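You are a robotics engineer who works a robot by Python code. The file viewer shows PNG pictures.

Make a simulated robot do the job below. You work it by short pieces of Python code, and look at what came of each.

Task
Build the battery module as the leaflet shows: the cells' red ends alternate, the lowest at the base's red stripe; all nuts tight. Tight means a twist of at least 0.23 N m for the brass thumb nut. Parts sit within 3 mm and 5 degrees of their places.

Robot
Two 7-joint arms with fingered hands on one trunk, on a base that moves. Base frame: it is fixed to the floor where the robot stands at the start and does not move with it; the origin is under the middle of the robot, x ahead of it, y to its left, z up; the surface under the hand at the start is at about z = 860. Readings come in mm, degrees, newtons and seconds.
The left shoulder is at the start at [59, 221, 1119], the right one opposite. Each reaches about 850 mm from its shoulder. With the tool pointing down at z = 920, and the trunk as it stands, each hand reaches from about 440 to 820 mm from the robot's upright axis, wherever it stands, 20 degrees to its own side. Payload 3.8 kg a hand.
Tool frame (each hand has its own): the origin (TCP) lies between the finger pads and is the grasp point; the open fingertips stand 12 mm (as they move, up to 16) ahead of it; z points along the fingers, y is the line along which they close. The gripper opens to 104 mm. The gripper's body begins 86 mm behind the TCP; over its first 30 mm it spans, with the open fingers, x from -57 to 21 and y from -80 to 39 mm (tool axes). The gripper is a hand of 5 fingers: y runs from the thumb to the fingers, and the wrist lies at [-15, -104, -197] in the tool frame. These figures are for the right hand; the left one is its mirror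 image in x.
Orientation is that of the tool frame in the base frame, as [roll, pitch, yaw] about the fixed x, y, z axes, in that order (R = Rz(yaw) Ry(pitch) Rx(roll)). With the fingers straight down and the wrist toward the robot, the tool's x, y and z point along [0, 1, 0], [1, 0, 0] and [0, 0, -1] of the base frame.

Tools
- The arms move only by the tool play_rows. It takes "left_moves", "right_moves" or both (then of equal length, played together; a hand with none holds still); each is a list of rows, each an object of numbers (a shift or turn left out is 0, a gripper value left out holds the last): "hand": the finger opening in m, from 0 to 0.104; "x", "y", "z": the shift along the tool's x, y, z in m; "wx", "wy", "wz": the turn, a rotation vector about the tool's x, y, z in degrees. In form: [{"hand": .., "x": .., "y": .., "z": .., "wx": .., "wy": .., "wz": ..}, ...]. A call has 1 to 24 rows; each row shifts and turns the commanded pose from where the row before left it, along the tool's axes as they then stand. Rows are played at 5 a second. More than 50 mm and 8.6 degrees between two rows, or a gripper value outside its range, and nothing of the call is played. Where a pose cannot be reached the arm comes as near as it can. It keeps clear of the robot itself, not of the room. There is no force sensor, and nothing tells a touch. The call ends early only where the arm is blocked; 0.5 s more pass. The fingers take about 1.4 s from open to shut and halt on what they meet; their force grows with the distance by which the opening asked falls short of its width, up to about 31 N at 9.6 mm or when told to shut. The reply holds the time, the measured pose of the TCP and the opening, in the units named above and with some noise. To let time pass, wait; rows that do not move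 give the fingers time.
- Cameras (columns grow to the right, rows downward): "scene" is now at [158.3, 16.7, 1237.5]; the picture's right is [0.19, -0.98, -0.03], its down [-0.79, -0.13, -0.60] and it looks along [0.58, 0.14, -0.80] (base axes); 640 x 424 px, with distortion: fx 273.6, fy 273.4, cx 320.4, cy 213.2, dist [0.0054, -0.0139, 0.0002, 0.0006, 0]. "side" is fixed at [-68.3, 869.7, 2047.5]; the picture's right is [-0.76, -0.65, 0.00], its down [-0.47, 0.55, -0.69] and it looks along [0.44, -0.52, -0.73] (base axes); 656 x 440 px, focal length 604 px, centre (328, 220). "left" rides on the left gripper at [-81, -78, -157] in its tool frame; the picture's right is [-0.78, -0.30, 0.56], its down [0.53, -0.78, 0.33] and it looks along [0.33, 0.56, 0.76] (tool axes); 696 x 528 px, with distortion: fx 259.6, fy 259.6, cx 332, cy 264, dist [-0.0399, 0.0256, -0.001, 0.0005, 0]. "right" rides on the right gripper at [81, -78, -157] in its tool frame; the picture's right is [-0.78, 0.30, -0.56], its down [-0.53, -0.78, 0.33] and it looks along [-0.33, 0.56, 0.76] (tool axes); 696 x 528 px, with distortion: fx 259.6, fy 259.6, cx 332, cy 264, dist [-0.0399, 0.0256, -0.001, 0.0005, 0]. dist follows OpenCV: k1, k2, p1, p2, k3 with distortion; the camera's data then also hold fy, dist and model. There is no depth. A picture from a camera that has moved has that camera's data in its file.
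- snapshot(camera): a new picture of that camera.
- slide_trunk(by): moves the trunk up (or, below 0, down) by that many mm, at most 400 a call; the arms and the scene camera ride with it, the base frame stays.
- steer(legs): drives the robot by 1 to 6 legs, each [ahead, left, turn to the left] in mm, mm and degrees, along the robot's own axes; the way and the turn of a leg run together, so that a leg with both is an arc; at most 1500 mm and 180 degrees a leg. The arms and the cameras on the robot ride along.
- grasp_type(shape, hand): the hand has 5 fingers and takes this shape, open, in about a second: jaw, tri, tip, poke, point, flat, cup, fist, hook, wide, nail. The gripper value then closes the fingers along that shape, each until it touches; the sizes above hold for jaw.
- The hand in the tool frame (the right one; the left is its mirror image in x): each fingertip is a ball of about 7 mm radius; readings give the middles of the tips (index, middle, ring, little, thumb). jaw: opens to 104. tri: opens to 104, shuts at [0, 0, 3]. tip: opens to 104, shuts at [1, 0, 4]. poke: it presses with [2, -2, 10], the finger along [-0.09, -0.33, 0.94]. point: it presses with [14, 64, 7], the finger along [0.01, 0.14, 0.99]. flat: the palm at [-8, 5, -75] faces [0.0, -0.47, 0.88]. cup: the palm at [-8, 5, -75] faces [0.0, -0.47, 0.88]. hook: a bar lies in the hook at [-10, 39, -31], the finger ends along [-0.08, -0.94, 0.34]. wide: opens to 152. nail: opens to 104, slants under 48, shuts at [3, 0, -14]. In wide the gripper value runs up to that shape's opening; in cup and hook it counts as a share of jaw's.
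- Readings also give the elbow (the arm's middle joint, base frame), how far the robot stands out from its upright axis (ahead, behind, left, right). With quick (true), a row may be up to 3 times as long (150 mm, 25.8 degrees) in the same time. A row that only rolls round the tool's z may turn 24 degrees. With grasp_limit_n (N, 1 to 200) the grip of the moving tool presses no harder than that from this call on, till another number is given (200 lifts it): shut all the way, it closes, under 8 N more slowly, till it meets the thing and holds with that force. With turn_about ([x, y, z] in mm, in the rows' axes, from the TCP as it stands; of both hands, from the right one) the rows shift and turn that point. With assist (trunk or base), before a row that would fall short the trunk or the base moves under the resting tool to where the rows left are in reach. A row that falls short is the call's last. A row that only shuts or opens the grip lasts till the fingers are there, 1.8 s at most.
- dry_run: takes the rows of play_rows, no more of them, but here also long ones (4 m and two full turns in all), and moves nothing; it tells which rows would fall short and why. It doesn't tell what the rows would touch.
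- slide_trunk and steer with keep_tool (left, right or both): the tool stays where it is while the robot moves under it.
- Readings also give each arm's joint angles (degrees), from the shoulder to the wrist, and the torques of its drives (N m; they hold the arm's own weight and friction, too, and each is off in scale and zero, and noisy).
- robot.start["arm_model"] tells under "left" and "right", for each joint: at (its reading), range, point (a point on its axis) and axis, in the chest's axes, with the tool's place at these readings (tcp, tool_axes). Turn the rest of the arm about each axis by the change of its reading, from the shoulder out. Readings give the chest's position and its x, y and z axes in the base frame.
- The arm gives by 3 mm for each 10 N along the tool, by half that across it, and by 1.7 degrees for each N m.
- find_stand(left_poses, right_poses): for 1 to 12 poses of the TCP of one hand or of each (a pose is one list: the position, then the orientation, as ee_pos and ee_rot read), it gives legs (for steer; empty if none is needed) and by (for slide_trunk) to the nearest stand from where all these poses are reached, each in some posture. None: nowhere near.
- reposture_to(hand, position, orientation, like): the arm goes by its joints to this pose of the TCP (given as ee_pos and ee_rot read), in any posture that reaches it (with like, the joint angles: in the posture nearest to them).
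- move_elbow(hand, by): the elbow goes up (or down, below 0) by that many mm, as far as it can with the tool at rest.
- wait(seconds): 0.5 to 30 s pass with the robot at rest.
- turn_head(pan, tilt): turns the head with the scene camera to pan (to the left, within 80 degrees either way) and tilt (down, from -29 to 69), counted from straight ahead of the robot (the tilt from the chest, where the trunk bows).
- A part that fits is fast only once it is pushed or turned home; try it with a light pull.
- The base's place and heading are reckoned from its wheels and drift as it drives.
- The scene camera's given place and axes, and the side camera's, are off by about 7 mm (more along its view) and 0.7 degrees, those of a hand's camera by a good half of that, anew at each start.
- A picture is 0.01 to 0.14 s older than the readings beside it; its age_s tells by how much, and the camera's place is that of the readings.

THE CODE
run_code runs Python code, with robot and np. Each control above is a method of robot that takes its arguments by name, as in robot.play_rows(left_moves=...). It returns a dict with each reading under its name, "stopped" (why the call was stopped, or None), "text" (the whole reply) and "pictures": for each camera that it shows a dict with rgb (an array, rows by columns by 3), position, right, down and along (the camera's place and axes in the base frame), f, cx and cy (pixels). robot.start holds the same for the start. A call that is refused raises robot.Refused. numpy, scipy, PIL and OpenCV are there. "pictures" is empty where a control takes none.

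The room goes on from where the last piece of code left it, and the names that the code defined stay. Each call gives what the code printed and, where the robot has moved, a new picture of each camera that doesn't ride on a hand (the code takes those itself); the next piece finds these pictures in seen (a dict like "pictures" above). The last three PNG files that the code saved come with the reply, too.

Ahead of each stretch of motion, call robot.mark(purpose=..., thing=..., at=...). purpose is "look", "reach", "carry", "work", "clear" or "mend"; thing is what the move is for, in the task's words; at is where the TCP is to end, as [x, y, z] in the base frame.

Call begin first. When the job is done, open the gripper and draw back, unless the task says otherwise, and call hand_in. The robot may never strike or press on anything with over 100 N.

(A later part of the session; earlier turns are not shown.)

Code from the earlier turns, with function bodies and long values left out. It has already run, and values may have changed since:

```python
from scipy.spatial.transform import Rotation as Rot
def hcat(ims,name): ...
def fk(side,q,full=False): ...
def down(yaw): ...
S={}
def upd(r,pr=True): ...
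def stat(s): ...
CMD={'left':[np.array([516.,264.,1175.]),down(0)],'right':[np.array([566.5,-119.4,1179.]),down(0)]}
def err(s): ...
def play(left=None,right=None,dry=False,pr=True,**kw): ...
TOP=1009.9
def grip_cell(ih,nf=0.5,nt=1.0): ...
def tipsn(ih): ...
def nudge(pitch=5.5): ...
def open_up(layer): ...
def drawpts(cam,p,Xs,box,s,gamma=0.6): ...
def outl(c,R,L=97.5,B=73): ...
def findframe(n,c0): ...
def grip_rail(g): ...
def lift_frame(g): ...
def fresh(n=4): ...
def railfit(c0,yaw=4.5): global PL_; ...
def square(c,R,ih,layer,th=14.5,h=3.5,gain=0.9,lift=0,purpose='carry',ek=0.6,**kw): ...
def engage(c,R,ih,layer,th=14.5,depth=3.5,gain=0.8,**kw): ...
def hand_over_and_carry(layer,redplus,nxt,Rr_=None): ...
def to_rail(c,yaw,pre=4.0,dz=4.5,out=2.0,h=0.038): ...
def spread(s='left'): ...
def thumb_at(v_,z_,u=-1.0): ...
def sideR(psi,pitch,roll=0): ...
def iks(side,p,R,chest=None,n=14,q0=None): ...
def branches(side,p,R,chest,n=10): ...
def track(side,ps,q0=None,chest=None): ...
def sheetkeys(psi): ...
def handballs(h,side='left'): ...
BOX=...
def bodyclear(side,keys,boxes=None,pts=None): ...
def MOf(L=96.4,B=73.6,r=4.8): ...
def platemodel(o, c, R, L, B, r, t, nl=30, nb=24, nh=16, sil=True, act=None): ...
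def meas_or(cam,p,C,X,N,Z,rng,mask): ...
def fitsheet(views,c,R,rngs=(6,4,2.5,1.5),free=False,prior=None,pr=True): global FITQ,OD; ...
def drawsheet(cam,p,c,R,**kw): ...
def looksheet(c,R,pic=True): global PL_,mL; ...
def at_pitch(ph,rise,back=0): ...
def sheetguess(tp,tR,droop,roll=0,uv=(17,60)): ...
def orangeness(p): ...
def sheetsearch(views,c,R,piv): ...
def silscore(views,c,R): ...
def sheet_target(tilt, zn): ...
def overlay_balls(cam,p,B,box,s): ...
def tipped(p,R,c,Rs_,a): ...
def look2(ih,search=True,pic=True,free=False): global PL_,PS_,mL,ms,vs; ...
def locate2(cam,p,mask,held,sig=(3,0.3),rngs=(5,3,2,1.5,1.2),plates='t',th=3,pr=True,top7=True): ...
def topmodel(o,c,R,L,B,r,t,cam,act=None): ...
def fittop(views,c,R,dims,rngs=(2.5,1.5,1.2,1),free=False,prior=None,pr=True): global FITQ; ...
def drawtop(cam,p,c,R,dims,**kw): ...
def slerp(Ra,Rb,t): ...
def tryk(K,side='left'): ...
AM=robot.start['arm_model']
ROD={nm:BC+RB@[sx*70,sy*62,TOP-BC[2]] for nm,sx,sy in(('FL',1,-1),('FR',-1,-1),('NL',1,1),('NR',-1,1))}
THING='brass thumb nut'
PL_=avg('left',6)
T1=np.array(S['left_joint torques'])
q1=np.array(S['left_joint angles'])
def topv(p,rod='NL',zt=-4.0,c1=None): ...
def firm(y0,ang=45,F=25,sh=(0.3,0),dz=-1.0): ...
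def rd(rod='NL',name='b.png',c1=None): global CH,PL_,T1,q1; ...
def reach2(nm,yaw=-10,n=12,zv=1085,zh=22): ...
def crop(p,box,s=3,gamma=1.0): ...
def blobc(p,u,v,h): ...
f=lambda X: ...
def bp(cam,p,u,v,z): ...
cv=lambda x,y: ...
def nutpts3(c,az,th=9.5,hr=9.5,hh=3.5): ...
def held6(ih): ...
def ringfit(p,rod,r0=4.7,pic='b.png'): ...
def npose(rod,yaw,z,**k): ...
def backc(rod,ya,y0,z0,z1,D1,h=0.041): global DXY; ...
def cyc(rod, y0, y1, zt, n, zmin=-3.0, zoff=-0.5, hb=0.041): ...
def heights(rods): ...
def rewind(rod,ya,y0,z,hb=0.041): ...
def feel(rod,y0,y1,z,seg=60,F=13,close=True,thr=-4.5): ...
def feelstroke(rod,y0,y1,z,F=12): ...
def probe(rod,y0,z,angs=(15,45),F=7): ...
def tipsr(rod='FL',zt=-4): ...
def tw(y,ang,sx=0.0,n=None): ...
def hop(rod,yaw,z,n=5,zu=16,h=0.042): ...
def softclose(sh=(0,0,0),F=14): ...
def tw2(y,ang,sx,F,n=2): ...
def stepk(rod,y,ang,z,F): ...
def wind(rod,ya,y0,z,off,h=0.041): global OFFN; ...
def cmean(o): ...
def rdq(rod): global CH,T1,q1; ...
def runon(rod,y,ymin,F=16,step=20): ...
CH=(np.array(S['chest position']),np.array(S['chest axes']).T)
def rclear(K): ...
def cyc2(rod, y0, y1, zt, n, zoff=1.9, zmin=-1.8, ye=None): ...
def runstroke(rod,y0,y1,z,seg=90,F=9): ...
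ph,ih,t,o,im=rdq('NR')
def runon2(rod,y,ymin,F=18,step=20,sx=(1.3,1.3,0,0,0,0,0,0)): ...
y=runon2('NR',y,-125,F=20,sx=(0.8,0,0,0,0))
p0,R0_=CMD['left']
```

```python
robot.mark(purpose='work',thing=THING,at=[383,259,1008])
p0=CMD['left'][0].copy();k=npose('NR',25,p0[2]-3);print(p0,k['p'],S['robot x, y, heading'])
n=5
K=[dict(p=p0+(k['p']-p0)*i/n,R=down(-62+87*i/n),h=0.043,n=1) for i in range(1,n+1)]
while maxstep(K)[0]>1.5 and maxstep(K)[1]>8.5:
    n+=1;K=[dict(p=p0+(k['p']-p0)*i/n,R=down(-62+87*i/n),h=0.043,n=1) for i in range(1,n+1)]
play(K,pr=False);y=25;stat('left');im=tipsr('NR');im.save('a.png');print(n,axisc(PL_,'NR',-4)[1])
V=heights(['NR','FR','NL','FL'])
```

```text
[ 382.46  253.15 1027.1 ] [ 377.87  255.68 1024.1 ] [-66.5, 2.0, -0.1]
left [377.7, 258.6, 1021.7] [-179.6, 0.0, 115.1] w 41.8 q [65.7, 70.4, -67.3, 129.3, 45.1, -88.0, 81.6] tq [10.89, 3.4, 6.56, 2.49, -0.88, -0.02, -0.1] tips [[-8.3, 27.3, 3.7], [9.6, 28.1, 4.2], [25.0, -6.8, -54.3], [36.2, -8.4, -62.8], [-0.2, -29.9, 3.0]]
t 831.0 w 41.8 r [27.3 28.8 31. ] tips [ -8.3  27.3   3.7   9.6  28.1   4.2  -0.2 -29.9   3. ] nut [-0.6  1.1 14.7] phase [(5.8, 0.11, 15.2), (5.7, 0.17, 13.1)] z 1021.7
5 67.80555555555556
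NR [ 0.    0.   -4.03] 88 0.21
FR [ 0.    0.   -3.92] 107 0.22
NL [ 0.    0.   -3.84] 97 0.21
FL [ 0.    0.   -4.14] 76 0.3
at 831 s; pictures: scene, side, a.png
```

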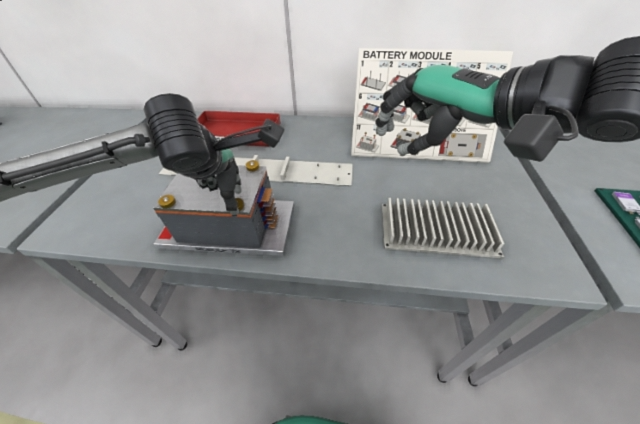

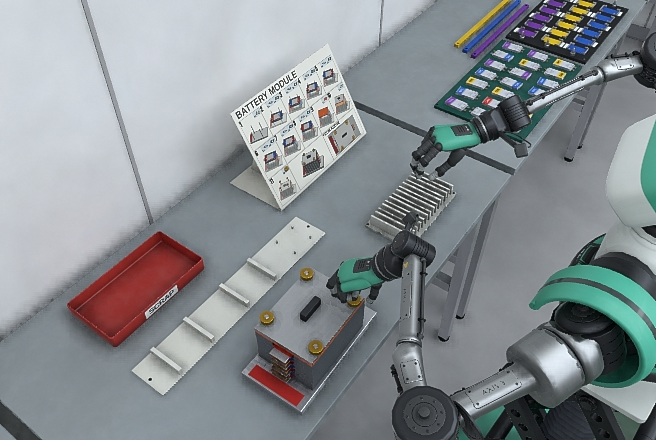

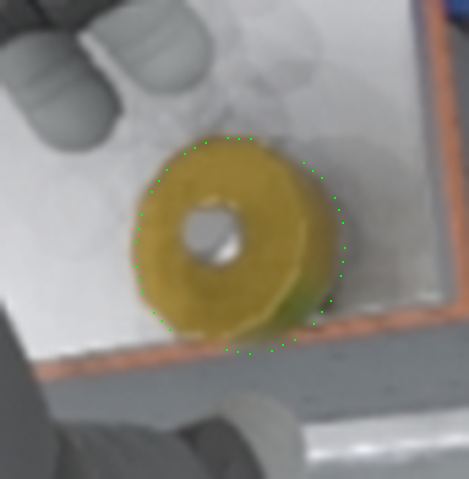

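```python
p0,R0_=CMD['left'];g=p0+R0_@[0.0,0.8,14.0]
play([dict(p=g+[0,0,5],h=0.041,n=1),dict(p=g,h=0.038,n=1)],pr=False);stat('left');im=tipsr('NR');im.save('a.png');Tfree={25:np.array(S['left_joint torques'])};print(err('left')[0]@CMD['left'][1])
```

```text
left [379.2, 258.5, 1007.7] [-179.6, -0.2, 115.0] w 38.2 q [64.2, 70.1, -68.2, 128.5, 43.2, -86.6, 82.0] tq [10.44, 3.85, 6.23, 3.06, -1.02, 0.12, -0.02] tips [[-9.2, 26.3, 3.4], [9.5, 27.4, 4.1], [25.0, -6.8, -54.3], [36.2, -8.4, -62.8], [0.1, -26.1, 3.7]]
t 831.7 w 38.2 r [27.8 29.1 26.1] tips [ -9.2  26.3   3.4   9.5  27.4   4.1   0.1 -26.1   3.7] nut [-0.2  0.   1.1] phase [(7.8, 0.14, 15.5), (6.1, 0.2, 13.3)] z 1007.7
[2.  1.6 2.4]
at 832 s; pictures: scene, side, a.png
```

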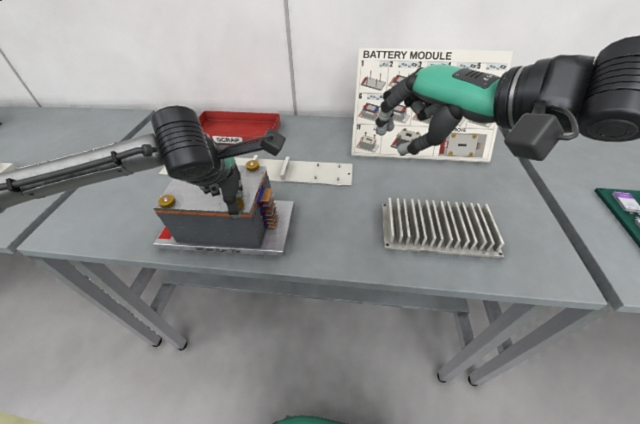

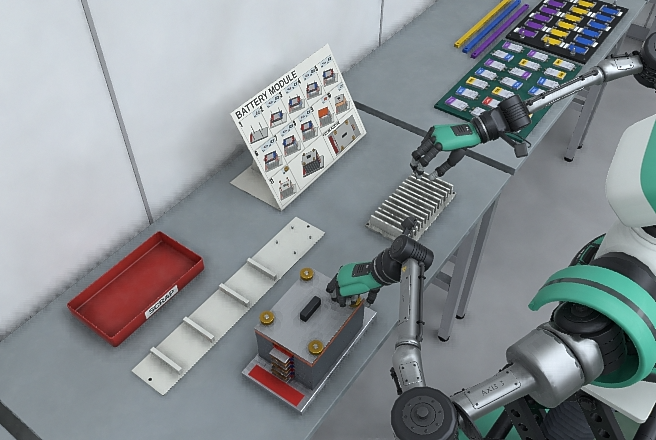

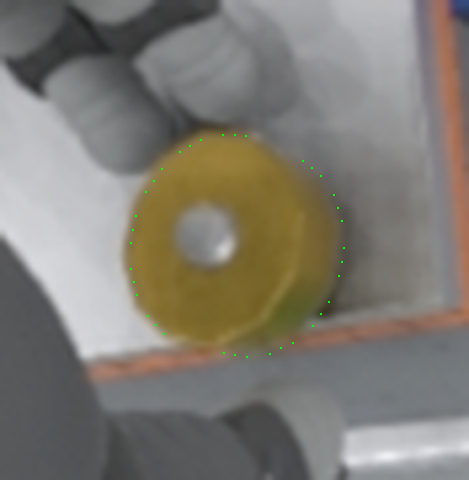

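```python
softclose((0,0,0.3),F=16)
y=runon('NR',25,-60,F=16)
```

```text
start 7.5 [(6.2, 0.14, 15.3), (9.2, 0.11, 13.3)] nut [-0.7 -0.1  0.4] r [21.3 21.5 15.9]
yaw 5 turned 1.9 [(7.5, 0.12, 15.3), (11.0, 0.14, 13.2)] nut [-1.4  0.1  0.3] tips x [-9.1  9.9 -5. ] r [20.8 20.4 16.9] err [ 4.5 -0.2  2.7]
at 835 s; pictures: scene, side, a.png
```

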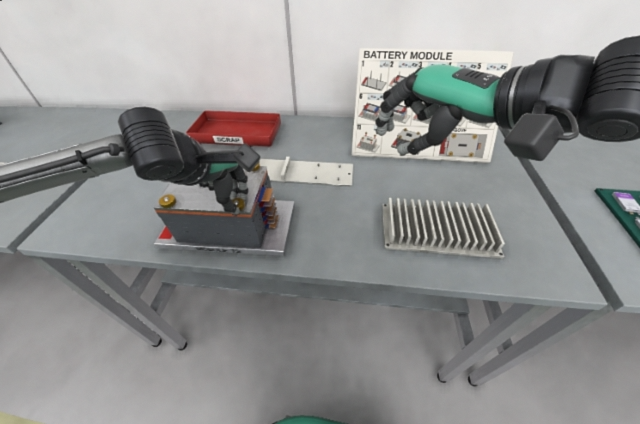

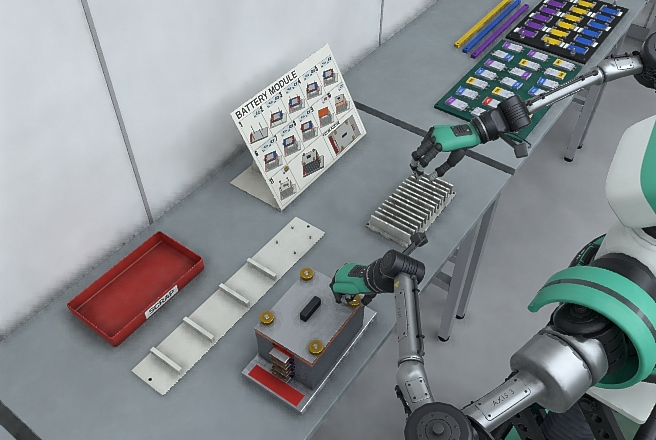

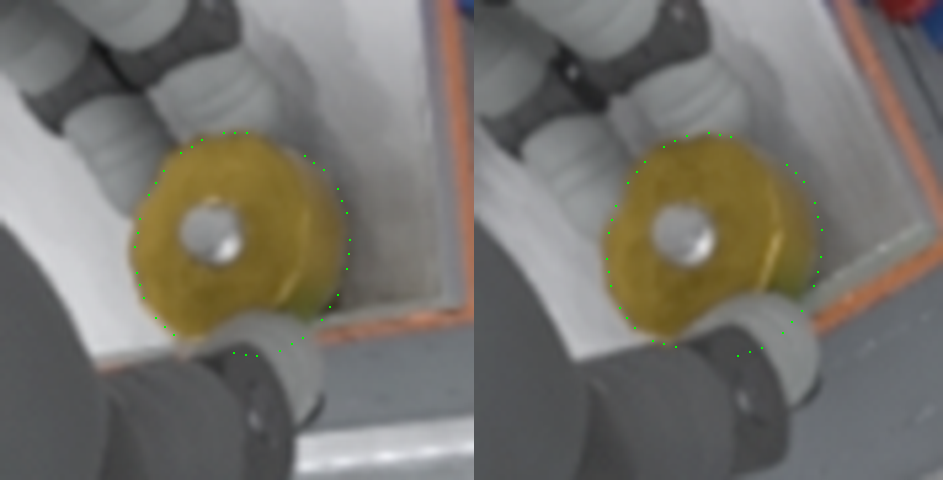

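```python
y=tw2(y,16,-2.0,27);ph,ih,t,o,im=rdq('NR');print(y,ph,o,ih.round(1),t.ravel(),(err('left')[0]@CMD['left'][1]).round(1),T1,S['left_gripper_width']);im.save('a.png')
```

```text
-11 6.48865051337481 [(4.3, 0.46, 15.5), (6.7, 0.26, 13.1)] [ 3.6 -1.   1. ] [ -8.1  16.5   2.7   8.9  18.8   3.8  -3.2 -16.3   1.9] [2.  1.8 2.5] [ 9.03  3.45  6.6   4.33 -0.18  1.31 -0.14] 20.7
at 836 s; pictures: scene, side, a.png
```

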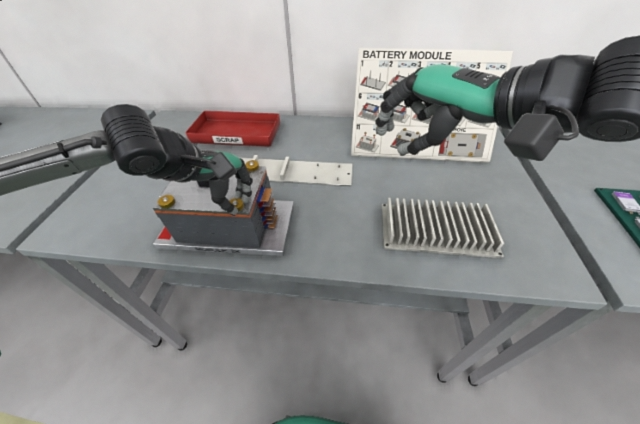

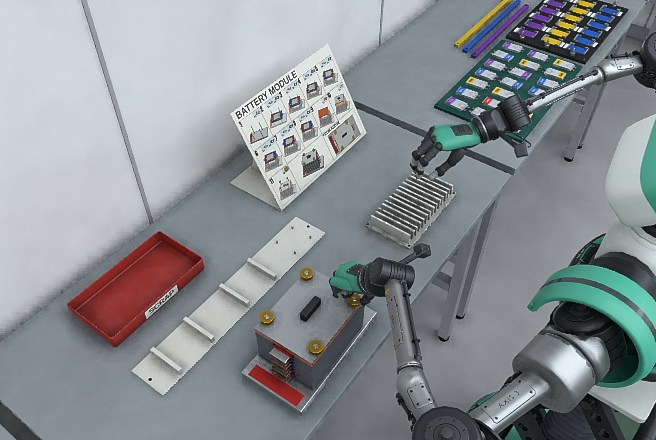

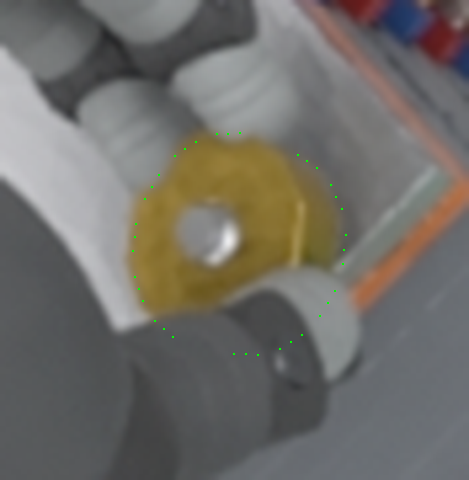

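```python
p0,R0_=CMD['left']
play([dict(p=p0+[0,0,0.1],h=0.041,n=1)],grasp_limit_n=6,pr=False);w=wrench(T1-np.array(S['left_joint torques']),q1,ROD['NR']-[0,0,7])
g=p0+down(-11)@[2.0,0,0]+down(32)@[1.0,0,0]
play([dict(p=p0+(g-p0)*i/3,R=down(-11+43*i/3),h=0.041 if i<3 else 0.037,n=1) for i in (1,2,3)],pr=False);y=32
stat('left');im=tipsr('NR');im.save('a.png');print(err('left')[0]@CMD['left'][1])
```

```text
F [ 0.1 -3.8 -0.1] M [-0.01 -0.01 -0.28] +- 0.09 res [-0.41  0.62  0.03  0.1  -0.    0.03  0.  ]
left [378.8, 258.3, 1006.9] [-179.7, -0.1, 121.9] w 36.1 q [64.8, 67.6, -68.5, 128.1, 42.3, -92.5, 88.5] tq [10.26, 3.39, 5.94, 2.68, -1.08, 0.07, -0.01] tips [[-9.2, 25.3, 4.4], [9.1, 24.3, 4.2], [25.3, -7.3, -57.5], [36.2, -8.0, -63.2], [0.2, -23.6, 2.6]]
t 839.0 w 36.1 r [26.  25.9 24.2] tips [ -9.2  25.3   4.4   9.1  24.3   4.2   0.2 -23.6   2.6] nut [-1.2  0.6  0.9] phase [(7.2, 0.19, 15.4), (4.2, 0.16, 13.0)] z 1006.9
[0.9  1.27 2.9 ]
at 839 s; pictures: scene, side, a.png
```

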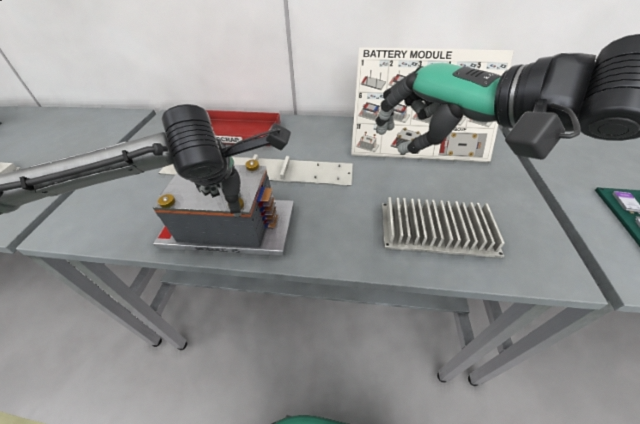

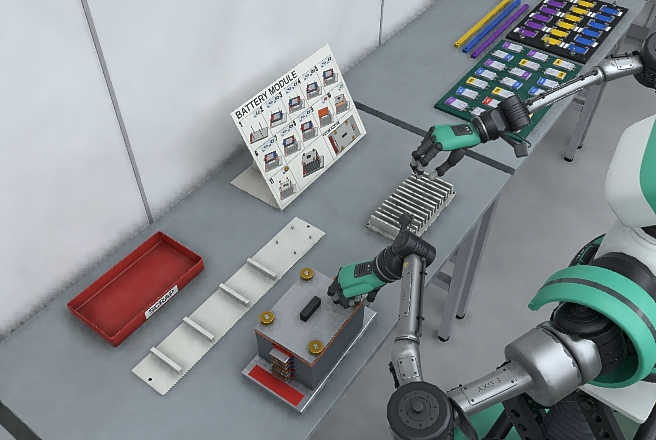

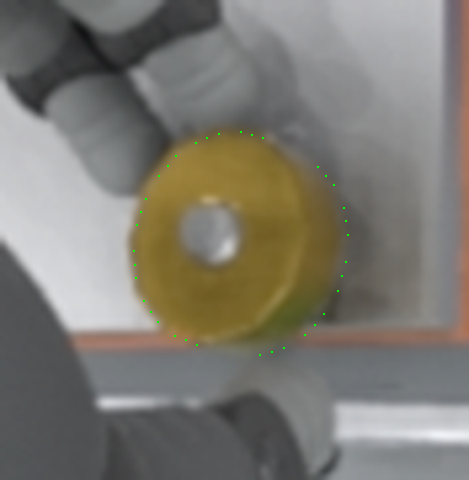

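```python
softclose((0.4,0.3,0),F=22);r=robot.play_rows(left_moves=[dict(hand=0.0)]);upd(r,False)
ph,ih,t,o,im0=rdq('NR');print(ph,o,ih.round(1),t.ravel(),S['left_gripper_width'])
y=tw(y,22,-0.5);ph,ih,t,o,im=rdq('NR');print(y,ph,o,ih.round(1),t.ravel(),(err('left')[0]@CMD['left'][1]).round(1),T1,S['left_gripper_width']);hcat([im0,im],'a.png')
```

```text
4.920706826859696 [(5.7, 0.21, 15.4), (4.1, 0.19, 13.1)] [-1.3  0.3  1. ] [ -8.7  20.1   3.9   9.8  17.4   2.9   1.2 -16.5   2.2] 21.0
10 6.545166644819588 [(3.2, 0.16, 15.3), (10.5, 0.14, 13.6)] [-3.3  0.7  1.7] [ -7.   21.2   4.4   9.3  13.7   2.9  -5.2 -15.9   2.6] [6.  2.4 3. ] [10.6   0.66  7.32  5.6  -0.53  2.26  0.1 ] 20.9
at 843 s; pictures: scene, side, a.png
```

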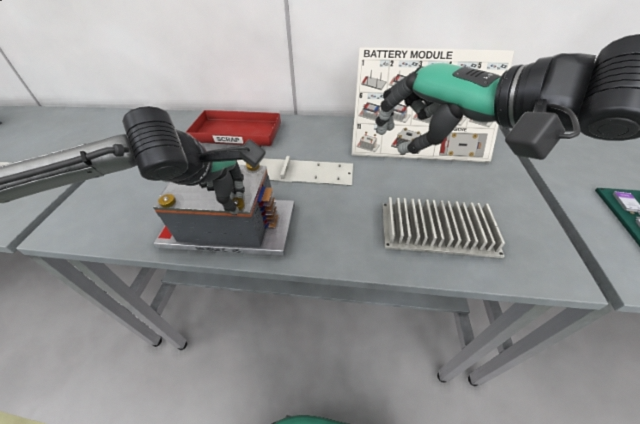

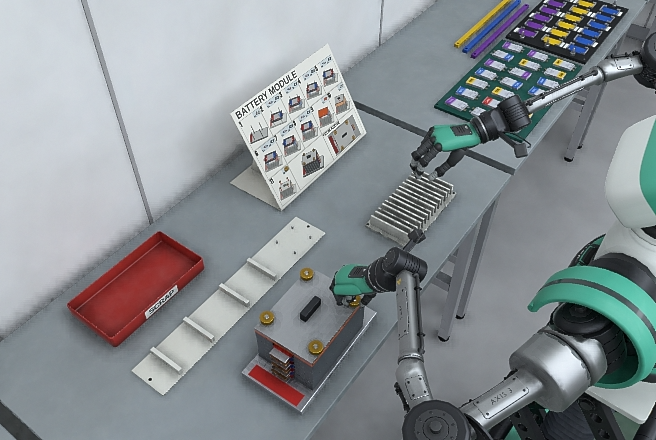

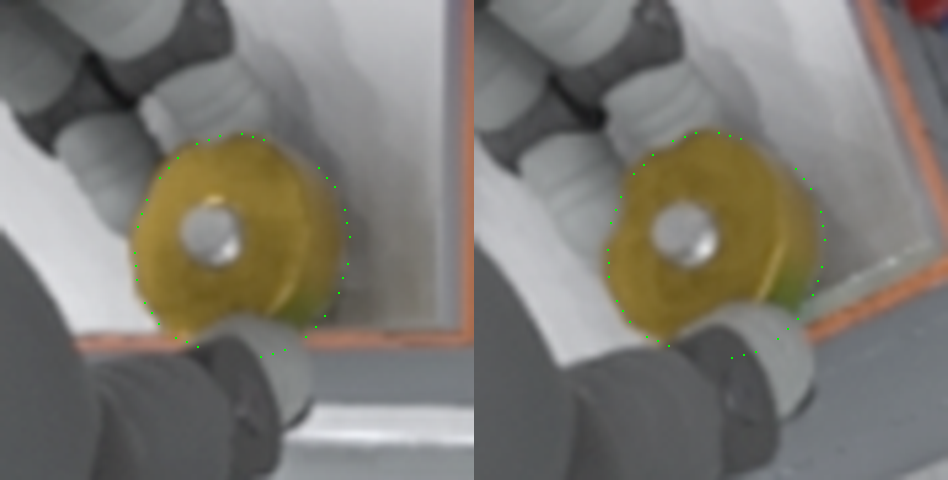

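```python
y=tw2(y,14,-2.5,28);ph,ih,t,o,im=rdq('NR');print(y,ph,o,ih.round(1),t.ravel(),(err('left')[0]@CMD['left'][1]).round(1),T1,S['left_gripper_width']);im.save('a.png')
```

```text
-4 3.883404334490518 [(1.0, 0.11, 15.2), (5.4, 0.2, 13.3)] [-5.   0.2  0.1] [ -7.5  20.7   4.4   9.2  12.4   2.5  -6.2 -16.    3.7] [10.7  1.   3.5] [ 9.43 -1.05  7.    7.81  0.66  2.99  0.07] 19.1
at 844 s; pictures: scene, side, a.png
```

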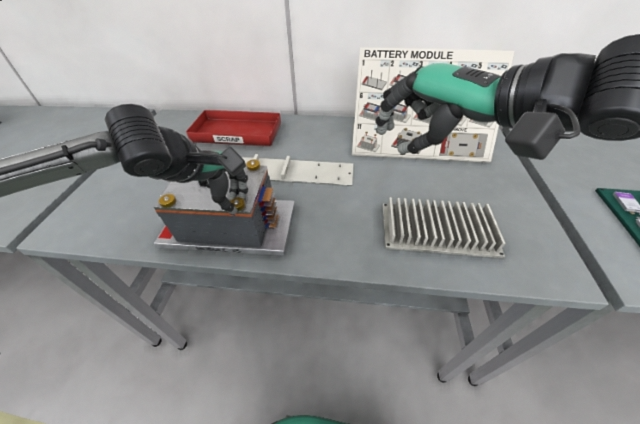

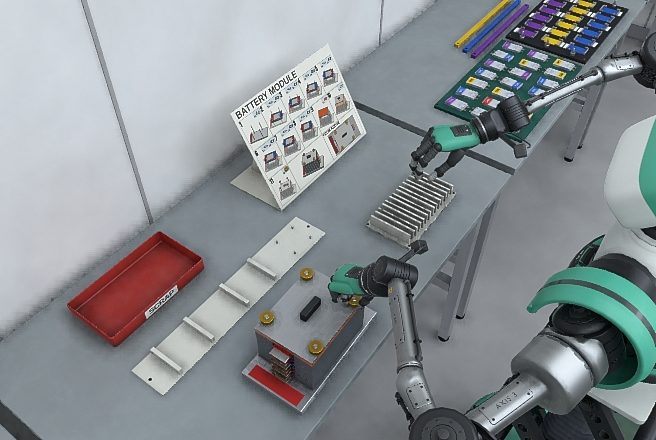

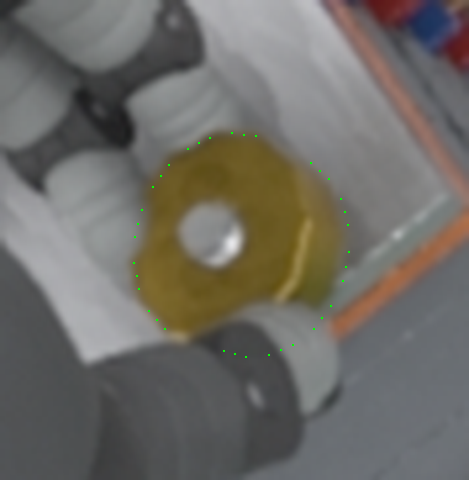

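```python
robot.mark(purpose='clear',thing=THING,at=[383,259,1008])
p0,R0_=CMD['left']
play([dict(p=p0+R0_@[3,0,0],h=0.036,n=1),dict(p=p0+R0_@[4,0,-0.5],h=0.043,n=1)],grasp_limit_n=6,pr=False);stat('left');Tf=np.array(S['left_joint torques'])
w=wrench(T1-Tf,q1,ROD['NR']-[0,0,7]);print('earlier grip, while it still turned:');w=wrench(np.array([9.11,-0.09,6.73,5.96,0.3,2.04,0.1])-Tf,q1,ROD['NR']-[0,0,7])
im=tipsr('NR');im.save('a.png');print(axisc(PL_,'NR',-4)[1],S['robot x, y, heading'])
```

```text
left [378.7, 261.0, 1007.1] [-180.0, -0.1, 86.1] w 42.7 q [62.2, 80.4, -66.6, 128.4, 54.1, -62.2, 50.9] tq [8.87, 5.14, 6.51, 2.59, -0.67, 0.47, -0.09] tips [[-8.8, 28.1, 3.5], [9.2, 29.0, 4.5], [25.6, -7.4, -56.2], [37.1, -7.6, -62.7], [-0.2, -28.7, 3.7]]
F [  0.5 -12.    1.3] M [ 0.02 -0.02 -0.34] +- 0.09 res [-0.13 -0.01 -0.15  0.43 -0.06 -0.01  0.01]
earlier grip, while it still turned:
F [ 0.2 -8.4  0.4] M [ 0.03 -0.   -0.11] +- 0.09 res [ 0.03 -1.06  0.03  0.18 -0.04 -0.05  0.  ]
t 845.3 w 42.7 r [27.5 30.2 30. ] tips [ -8.8  28.1   3.5   9.2  29.    4.5  -0.2 -28.7   3.7] nut [-2.7  1.2 -0.5] phase [(5.1, 0.14, 15.5), (5.0, 0.12, 13.2)] z 1007.1
73.05555555555556 [-66.3, 1.9, -0.2]
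at 845 s; pictures: scene, side, a.png
```

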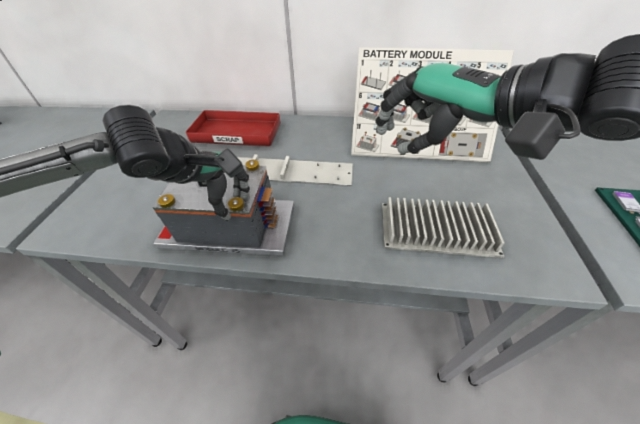

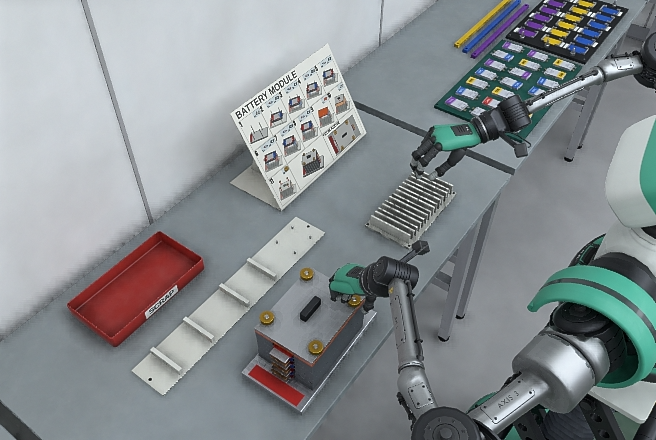

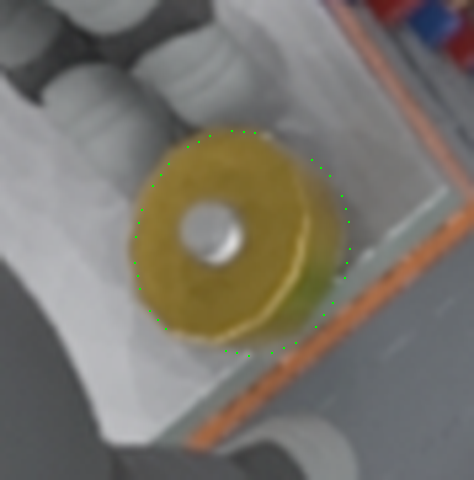

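```python
FREE=[([75.0,73.6,-74.6,85.5,115.5,-109.4,-122.6],[10.46,3.7,6.11,1.89,0.22,-0.38,-0.11]),
([59.9,109.3,-71.1,120.4,111.0,-39.7,-29.9],[3.95,6.18,6.06,1.1,-0.08,0.42,-0.09]),
([61.0,111.2,-71.4,125.1,97.4,-37.8,-7.7],[4.39,6.85,6.48,1.17,-0.22,0.69,-0.04]),
([68.2,81.3,-70.2,89.6,122.3,-95.1,-103.8],[9.7,5.74,6.31,2.09,0.24,-0.26,-0.02]),
([58.5,110.2,-70.9,122.9,102.2,-36.4,-15.8],[4.1,6.18,5.65,1.0,-0.14,0.4,-0.12]),
([65.8,95.4,-69.6,100.3,126.7,-69.0,-72.6],[6.84,6.48,6.9,1.26,0.43,0.1,-0.08]),
([71.8,24.0,-81.2,63.8,50.2,-50.6,39.0],[18.99,0.72,5.93,3.62,-0.64,0.45,-0.05]),
([73.4,75.6,-71.9,110.1,48.6,-86.9,84.5],[11.56,3.6,7.21,1.99,-1.03,-0.04,-0.04]),
([70.0,47.3,-74.2,62.8,57.6,-49.2,33.0],[16.63,3.79,6.09,3.3,-0.61,0.62,-0.01]),
([70.8,39.4,-73.8,56.7,54.3,-50.0,35.0],[17.73,2.74,5.57,3.25,-0.48,0.62,-0.09]),
([72.4,22.9,-76.9,38.8,37.6,-66.1,77.1],[19.89,1.95,3.11,3.44,-0.95,0.2,-0.06]),
([67.6,87.0,-71.6,123.4,48.0,-83.9,90.0],[8.13,4.66,6.48,2.05,-1.03,0.01,-0.04]),
([67.2,86.4,-71.3,123.0,47.4,-83.8,90.9],[8.21,4.85,6.62,1.87,-1.02,-0.12,-0.11]),
([62.4,86.4,-66.4,123.3,47.2,-84.2,90.4],[8.7,5.32,6.47,1.83,-1.0,-0.13,-0.1]),
([53.0,97.1,-60.6,123.5,55.6,-56.7,60.8],[6.11,7.6,5.87,1.69,-0.64,0.21,-0.09]),
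([53.3,96.8,-60.7,106.9,108.8,-45.2,-29.1],[7.88,8.21,7.1,1.61,0.05,0.52,-0.08]),
([56.0,79.2,-60.1,128.7,49.9,-68.0,59.5],[8.91,5.93,6.39,3.04,-0.88,0.38,-0.04]),
([56.6,79.8,-60.7,128.8,50.5,-66.9,58.5],[9.7,5.37,6.82,2.44,-0.75,0.26,-0.09]),
([64.7,23.7,-69.3,64.2,43.7,-54.1,33.9],[18.75,0.67,5.82,5.01,-0.61,0.5,-0.03]),
([57.3,62.5,-59.9,126.4,39.1,-101.6,92.5],[10.99,3.96,6.05,3.48,-0.98,-0.08,-0.05]),
([63.0,64.6,-66.7,126.9,41.0,-98.8,95.4],[11.31,3.78,5.95,2.92,-1.05,-0.14,-0.05]),
([64.0,68.4,-67.7,128.5,42.3,-90.9,87.2],[10.8,3.85,6.04,3.01,-0.97,-0.04,-0.11]),
([66.8,76.5,-65.1,108.4,105.5,-60.4,-36.7],[11.14,5.05,7.3,2.52,0.24,0.42,-0.04]),
([65.7,70.4,-67.3,129.3,45.1,-88.0,81.6],[10.89,3.4,6.56,2.49,-0.88,-0.02,-0.1]),
([64.2,70.1,-68.2,128.5,43.2,-86.6,82.0],[10.44,3.85,6.23,3.06,-1.02,0.12,-0.02]),
([64.8,67.6,-68.5,128.1,42.3,-92.5,88.5],[10.26,3.39,5.94,2.68,-1.08,0.07,-0.01]),
([62.2,80.4,-66.6,128.4,54.1,-62.2,50.9],[8.87,5.14,6.51,2.59,-0.67,0.47,-0.09])]
def frames(q):
    m=AM['left'];R=np.eye(3);t=np.zeros(3);out=[]
    for i in range(7):
        a=np.array(m['axis'][i]);a=a/np.linalg.norm(a);p=np.array(m['point'][i]);aw=CH[1]@R@a;pw=CH[1]@(R@p+t)
        Ri=Rot.from_rotvec(a*np.radians(q[i]-m['at'][i])).as_matrix();t=t+R@(p-Ri@p);R=R@Ri;out.append((aw,pw/1000,CH[1]@R))
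    return out
def greg(q):
    F=frames(q);A=np.zeros((7,35));g=np.array([0,0,9.81])
    for i in range(7):
        A[i,28+i]=1
        for j in range(i,7):
            A[i,4*j]=F[i][0]@np.cross(F[j][1]-F[i][1],g)
            for k in range(3): A[i,4*j+1+k]=0.1*F[i][0]@np.cross(F[j][2][:,k],g)
    return A
sj=np.array([0.5,0.5,0.35,0.3,0.1,0.1,0.035])
A=np.vstack([greg(q)/sj[:,None] for q,T in FREE]+[np.eye(35)*0.5]);b=np.r_[np.concatenate([np.array(T)/sj for q,T in FREE]),np.zeros(35)]
GP=np.linalg.lstsq(A,b,rcond=None)[0];print('rms',np.std([np.array(T)-greg(q)@GP for q,T in FREE],0).round(3))
def wr2(name,q,T,ih):
    Tp,Rt=fk('left',np.array(q,float));P=CH[0]+CH[1]@(Tp+Rt@np.r_[ih[:2],4.0]);J=jac(q,P);dt=np.array(T)-greg(q)@GP;sw=np.array([20,20,20,0.1,0.1,1.0])
    A=np.vstack([J/sj[:,None],np.diag(1/sw)]);w=np.linalg.lstsq(A,np.r_[dt/sj,np.zeros(6)],rcond=None)[0]
    print(name,'F tool',(w[:3]@CH[1]@Rt).round(1),'Mz',w[5].round(2),'+-',np.sqrt(np.linalg.inv(A.T@A)[5,5]).round(2),'res',((dt-J@w)/sj).round(1))
def qat(rod,yaw,q0,dx=0):
    return track('left',[(npose(rod,yaw,1007)['p'],down(yaw),0)],q0=q0,chest=(CH[0]+[dx,0,0],CH[1]))[0][0]
qn=[62.2,80.4,-66.6,128.4,54.1,-62.2,50.9]
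wr2('NR final',q1,T1,[-5,0.2])
wr2('NR 22deg',qat('NR',10,qn),[10.6,0.66,7.32,5.6,-0.53,2.26,0.1],[-3.3,0.7])
wr2('NR slid',qat('NR',-11,qn),[9.03,3.45,6.6,4.33,-0.18,1.31,-0.14],[3.6,-1])
wr2('NR turning -6',qat('NR',-6,qn),[9.11,-0.09,6.73,5.96,0.3,2.04,0.1],[-1.3,1.7])
wr2('NR turning -22',qat('NR',-22,qn),[7.68,0.34,5.72,7.55,1.28,1.97,0.06],[-1.9,1.4])
wr2('NR turning -42',qat('NR',-42,[64,80,-66,118,85,-52,0]),[8.55,0.27,6.25,7.45,1.74,1.2,-0.04],[-2,0.4])
wr2('FR final',[56.6,79.8,-60.7,128.8,50.5,-66.9,58.5],[9.47,0.76,7.09,6.05,0.06,2.53,-0.03],[-3.5,-0.6])
wr2('FR turning -26',qat('FR',-26,[56.6,79.8,-60.7,128.8,50.5,-66.9,58.5],128),[8.18,3.76,6.34,4.81,0.59,1.35,0.0],[0.1,-0.4])
wr2('FL final',[53.3,96.8,-60.7,106.9,108.8,-45.2,-29.1],[5.57,3.61,5.85,8.51,2.34,-0.91,0.2],[-4.2,0.6])
wr2('NL 18N',[68.2,81.3,-70.2,89.6,122.3,-95.1,-103.8],[9.53,5.73,6.03,2.47,0.44,-0.94,-0.1],[1,-0.5])
wr2('NL caught',[65.2,97.5,-70.8,103.1,125.9,-66.6,-71.9],[9.34,-2.11,9.5,11.58,5.92,-0.75,0.46],[-6.7,12.8])
```

```text
rms [0.37 0.3  0.22 0.18 0.07 0.07 0.03]
NR final F tool [-12.1   0.7  -1.5] Mz -0.45 +- 0.07 res [-0.9  1.2 -0.   0.8 -0.5  0.4  0.1]
NR 22deg F tool [-8.3  1.  -1.4] Mz -0.23 +- 0.07 res [-0.6  1.  -0.2  0.8 -0.5  0.3  0.1]
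NR slid F tool [-3.5  0.4 -0.5] Mz -0.29 +- 0.07 res [-0.6  1.5 -0.1  0.4 -0.1  0.6  0. ]
NR turning -6 F tool [-8.5  1.1 -0.3] Mz -0.18 +- 0.07 res [-0.6 -0.8  0.5  0.2 -0.3 -0.3  0. ]
NR turning -22 F tool [-10.5   1.5   0.7] Mz -0.34 +- 0.07 res [-1.2  1.5  0.   1.  -0.5  0.6  0.1]
NR turning -42 F tool [-9.4  4.2 -0.3] Mz -0.47 +- 0.07 res [-0.8  0.9  0.2  0.6 -0.2  0.4 -0. ]
FR final F tool [-9.4  1.6 -0.3] Mz -0.44 +- 0.07 res [-0.8  0.5  0.5 -0.   0.1  0.2 -0. ]
FR turning -26 F tool [-5.2  1.7  0.2] Mz -0.21 +- 0.07 res [-0.8  1.2  0.1 -0.1  0.4  0.6 -0.1]
FL final F tool [-14.6   0.8  -0.9] Mz -0.34 +- 0.07 res [-0.8  0.8  0.5  1.3 -0.7  0.3  0.1]
NL 18N F tool [-2.2  1.  -0.8] Mz -0.17 +- 0.06 res [ 0.6 -0.1 -0.3  0.2 -0.1 -0.   0. ]
NL caught F tool [-11.3  20.8 -10.1] Mz -0.32 +- 0.07 res [ 0.2  1.1  0.2  1.7 -0.6  0.4  0.1]
at 845 s; pictures: none, as the robot has not moved
```

```python
DONE=['FR','NL','FL','NR'];BOX['nutNR']=(ROD['NR']+[0,0,-11.0],np.eye(3),[13,13,6.5])
p0,R0_=CMD['left'];DXY=(p0+R0_@[-2.7,1.2,0]-ROD['NR'])[:2];OFFN=np.array([-0.8,0.3,0]);print(DXY,p0)
K,g=hop('NL',12,TOP+0.3,n=5,zu=19,h=0.043);K[0]['p'][2]=TOP+9;K[3]['p'][2]=TOP+9;K[-1]['h']=0.040
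print(maxstep(K),tryk(K+turnk('NL',12,-60,TOP-2,TOP-2)));bodyclear('left',K[1:3])
robot.mark(purpose='reach',thing=THING,at=[368,398,1007])
play(K,grasp_limit_n=6);y=12;stat('left');im=tipsr('NL');im.save('a.png');print(axisc(PL_,'NL',-4)[1])
```

```text
[-3.05 -3.48] [ 378.58  258.36 1010.3 ]
(np.float64(26.7), np.float64(3.2)) (13, 'every row is in reach')
left {'module': (25.0, 5), 'tabs': (42.1, 0), 'base': (139.0, 5), 'handle': (26.3, 4), 'table': (159.2, 0), 'nutFR': (78.7, 0), 'nutNL': (14.6, 5), 'tray': (402.7, 5), 'board': (261.7, 0), 'nutFL': (77.2, 5), 'nutNR': (14.8, 0), 'rods': (17.1, 0)}
left t 848.2 n 9 at [364.9, 397.8, 1007.1] err [ 0.37  2.26 -3.1 ] [-0.12, 0.08, -0.4] w 40.7 q [59.0, 96.9, -66.1, 123.2, 59.5, -53.0, 51.1]
left [364.9, 397.8, 1007.1] [-179.9, 0.1, 101.6] w 40.7 q [59.0, 96.9, -66.1, 123.2, 59.5, -53.0, 51.1] tq [7.49, 6.28, 6.98, 1.46, -0.67, 0.34, -0.09] tips [[-7.6, 27.1, 2.5], [8.7, 28.8, 3.4], [25.5, -6.4, -55.0], [36.9, -8.2, -62.1], [0.2, -27.9, 2.9]]
t 848.2 w 40.7 r [28.2 30.  27.9] tips [ -7.6  27.1   2.5   8.7  28.8   3.4   0.2 -27.9   2.9] nut [ 0.3 -0.   1.1] phase [(20.1, 0.12, 15.3), (18.9, 0.17, 13.3)] z 1007.1
74.25
at 848 s; pictures: scene, side, a.png
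```

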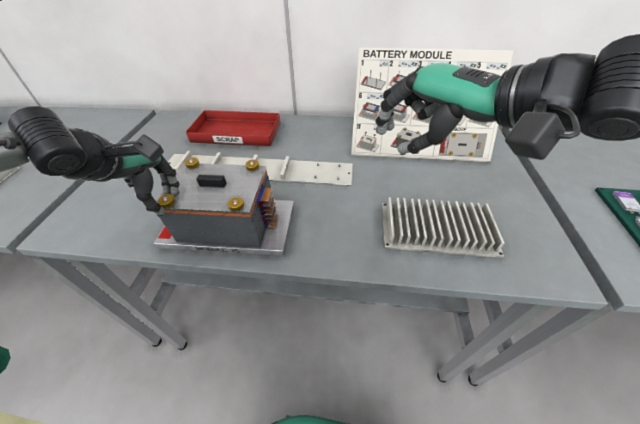

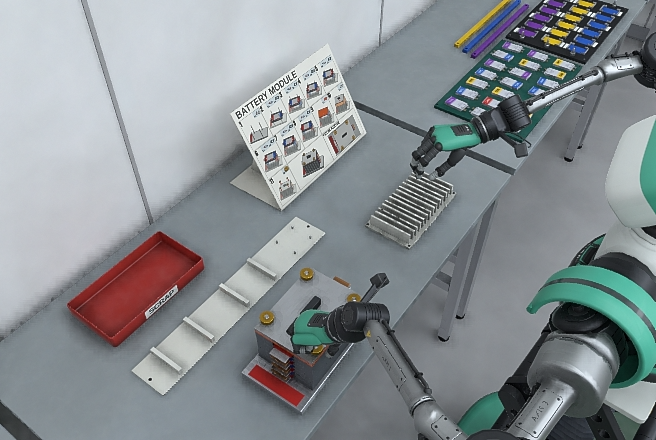

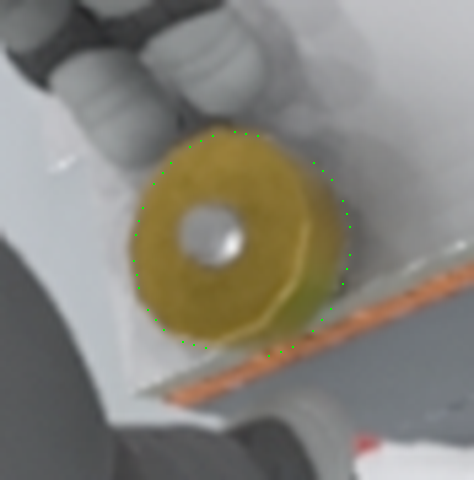

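```python
def rep(rod,name):
    ph,ih,t,o,im=rdq(rod);print(name,'yaw',y,'phase',round(ph,1),o,'nut',ih.round(1),'tips',t.ravel(),'err',(err('left')[0]@CMD['left'][1]).round(1),'w',S['left_gripper_width']);wr2('   ',q1,T1,ih);return im
robot.mark(purpose='work',thing=THING,at=[368,398,1007])
softclose((1.4,0,0),F=22);r=robot.play_rows(left_moves=[dict(hand=0.0)]);upd(r,False)
im0=rep('NL','shut')
y=tw(y,22,-0.5);im=rep('NL','twist');hcat([im0,im],'a.png')
```

```text
shut yaw 12 phase 18.6 [(18.4, 0.15, 15.5), (18.7, 0.17, 13.5)] nut [0.  0.3 1.7] tips [ -9.   17.9   3.2   8.4  18.1   4.   -0.5 -16.8   1.2] err [0.8 0.7 2.7] w 21.9
    F tool [ 1.1 -1.6  0.1] Mz 0.05 +- 0.07 res [ 0.3 -0.7 -0.   0.3 -0.3 -0.4  0. ]
twist yaw -10 phase 14.7 [(12.2, 0.1, 15.5), (16.4, 0.14, 13.4)] nut [-2.5  0.5  1.4] tips [ -9.7  19.7   3.5   8.9  15.6   3.7  -1.  -16.4   2. ] err [5.6 0.7 2.2] w 21.5
    F tool [-4.3 -1.1  1.1] Mz -0.16 +- 0.07 res [-0.4 -0.1  0.3 -0.2  0.2  0.  -0.1]
at 853 s; pictures: scene, side, a.png
```

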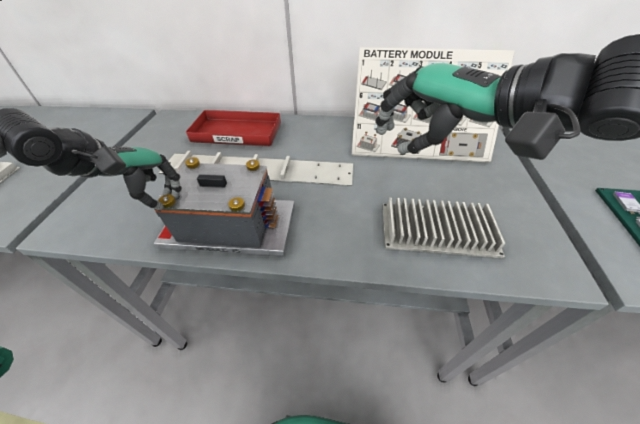

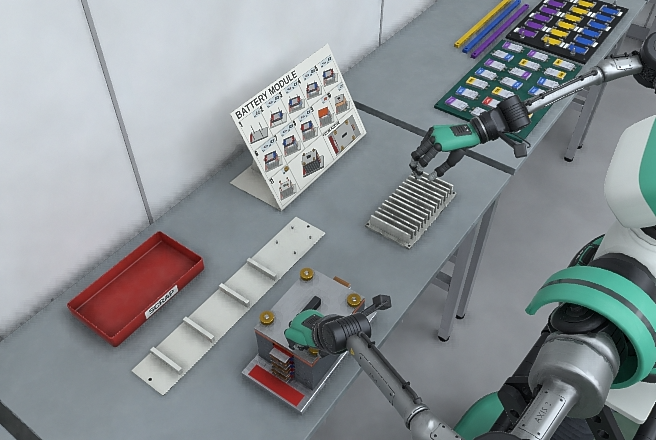

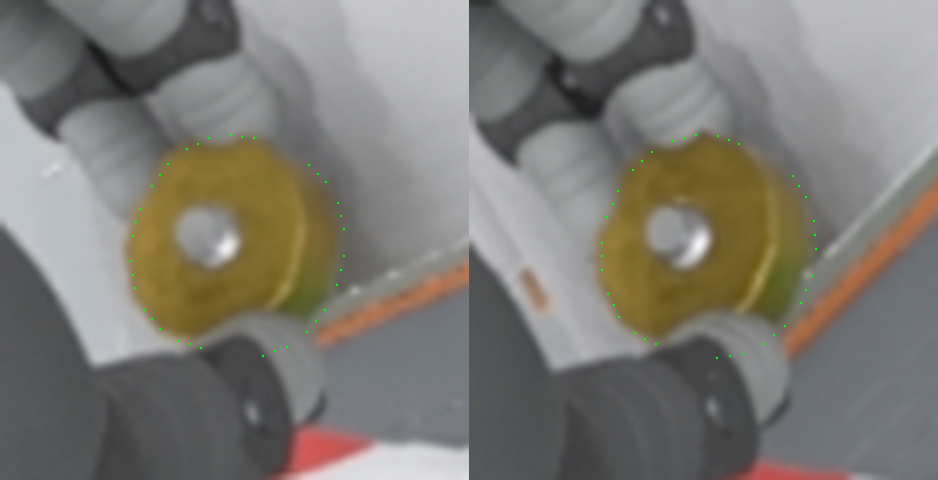

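```python
y=tw2(y,14,-2.5,28);im=rep('NL','more');im.save('a.png')
```

```text
more yaw -24 phase 15.0 [(7.0, 0.03, 15.3), (15.8, 0.17, 13.5)] nut [-4.1  0.5  0.9] tips [ -8.5  21.1   4.4   9.4  14.2   2.1  -3.1 -15.8   1.5] err [12.2 -2.1  4.1] w 20.6
    F tool [-12.5  -1.3  -0.8] Mz -0.35 +- 0.08 res [-0.1 -0.1  0.4  0.8 -0.8 -0.1  0.2]
at 853 s; pictures: scene, side, a.png
```

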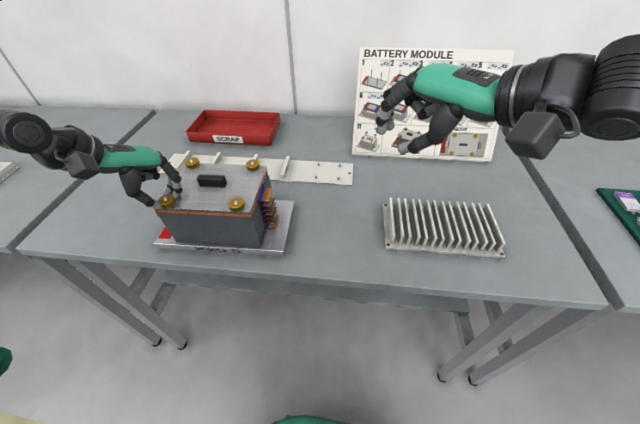

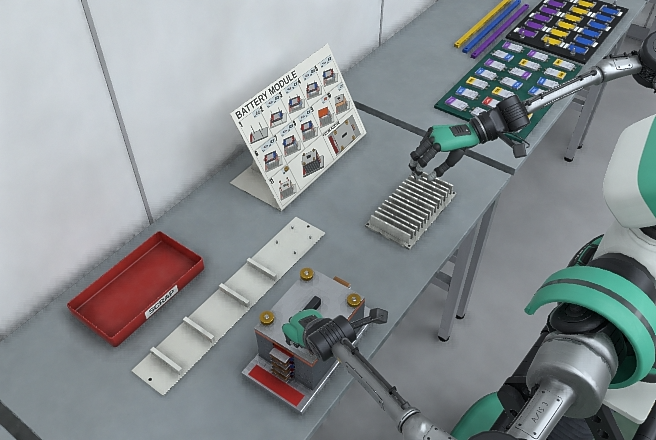

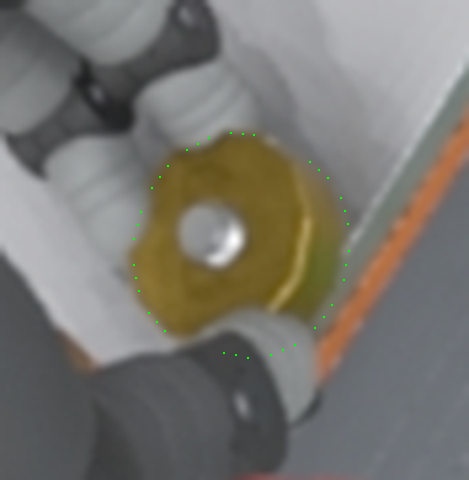

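```python
y=tw2(y,8,-1.2,30,n=1);im=rep('NL','more');im.save('a.png')
```

```text
more yaw -32 phase 17.6 [(14.8, 0.06, 15.4), (19.0, 0.11, 13.4)] nut [-3.4  1.  -0.4] tips [-11.9  19.8   3.9   9.4  15.    2.3  -2.8 -15.    2.2] err [10.4 -2.2  3. ] w 19.8
    F tool [-14.2  -0.5  -0.4] Mz -0.31 +- 0.07 res [-0.1 -0.3  0.7  1.  -1.2 -0.2  0.3]
at 854 s; pictures: scene, side, a.png
```

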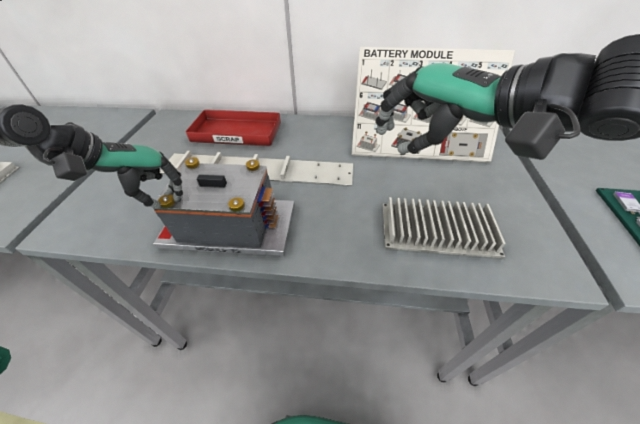

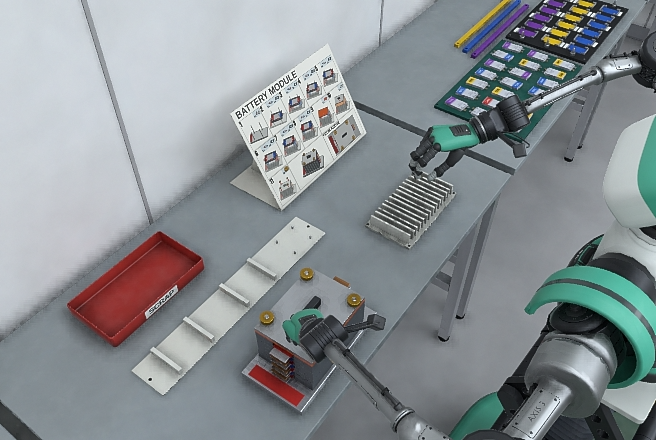

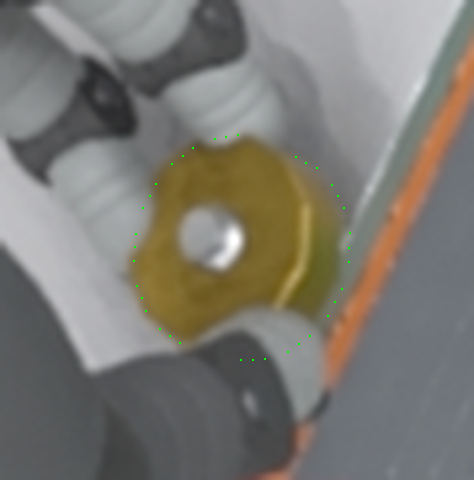

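```python
robot.mark(purpose='clear',thing=THING,at=[368,398,1008])
p0,R0_=CMD['left']
play([dict(p=p0+R0_@[3.5,0,0],h=0.036,n=1),dict(p=p0+R0_@[5,0,-0.5],h=0.044,n=1)],grasp_limit_n=6,pr=False);stat('left');Tf=np.array(S['left_joint torques'])
w=wrench(T1-Tf,q1,ROD['NL']-[0,0,7]);im=tipsr('NL');im.save('a.png')
```

```text
left [367.0, 401.5, 1005.7] [-179.6, 0.1, 58.3] w 31.2 q [58.8, 95.8, -65.5, 108.4, 105.3, -46.0, -25.3] tq [8.05, 6.7, 7.17, 1.96, 0.08, 0.48, -0.08] tips [[-12.4, 24.4, 4.3], [10.2, 21.3, 3.0], [26.2, -5.0, -65.3], [38.0, -6.6, -70.6], [-3.4, -21.5, 2.5]]
F [ -7.1 -11.1  -0.8] M [ 0.02 -0.   -0.21] +- 0.1 res [-0.61  0.08  0.29  0.3  -0.04  0.    0.01]
t 854.9 w 31.2 r [27.4 23.2 22.1] tips [-12.4  24.4   4.3  10.2  21.3   3.   -3.4 -21.5   2.5] nut [0.6 0.2 1.8] phase [(16.2, 0.12, 15.7), (16.6, 0.14, 13.3)] z 1005.7
at 855 s; pictures: scene, side, a.png
```

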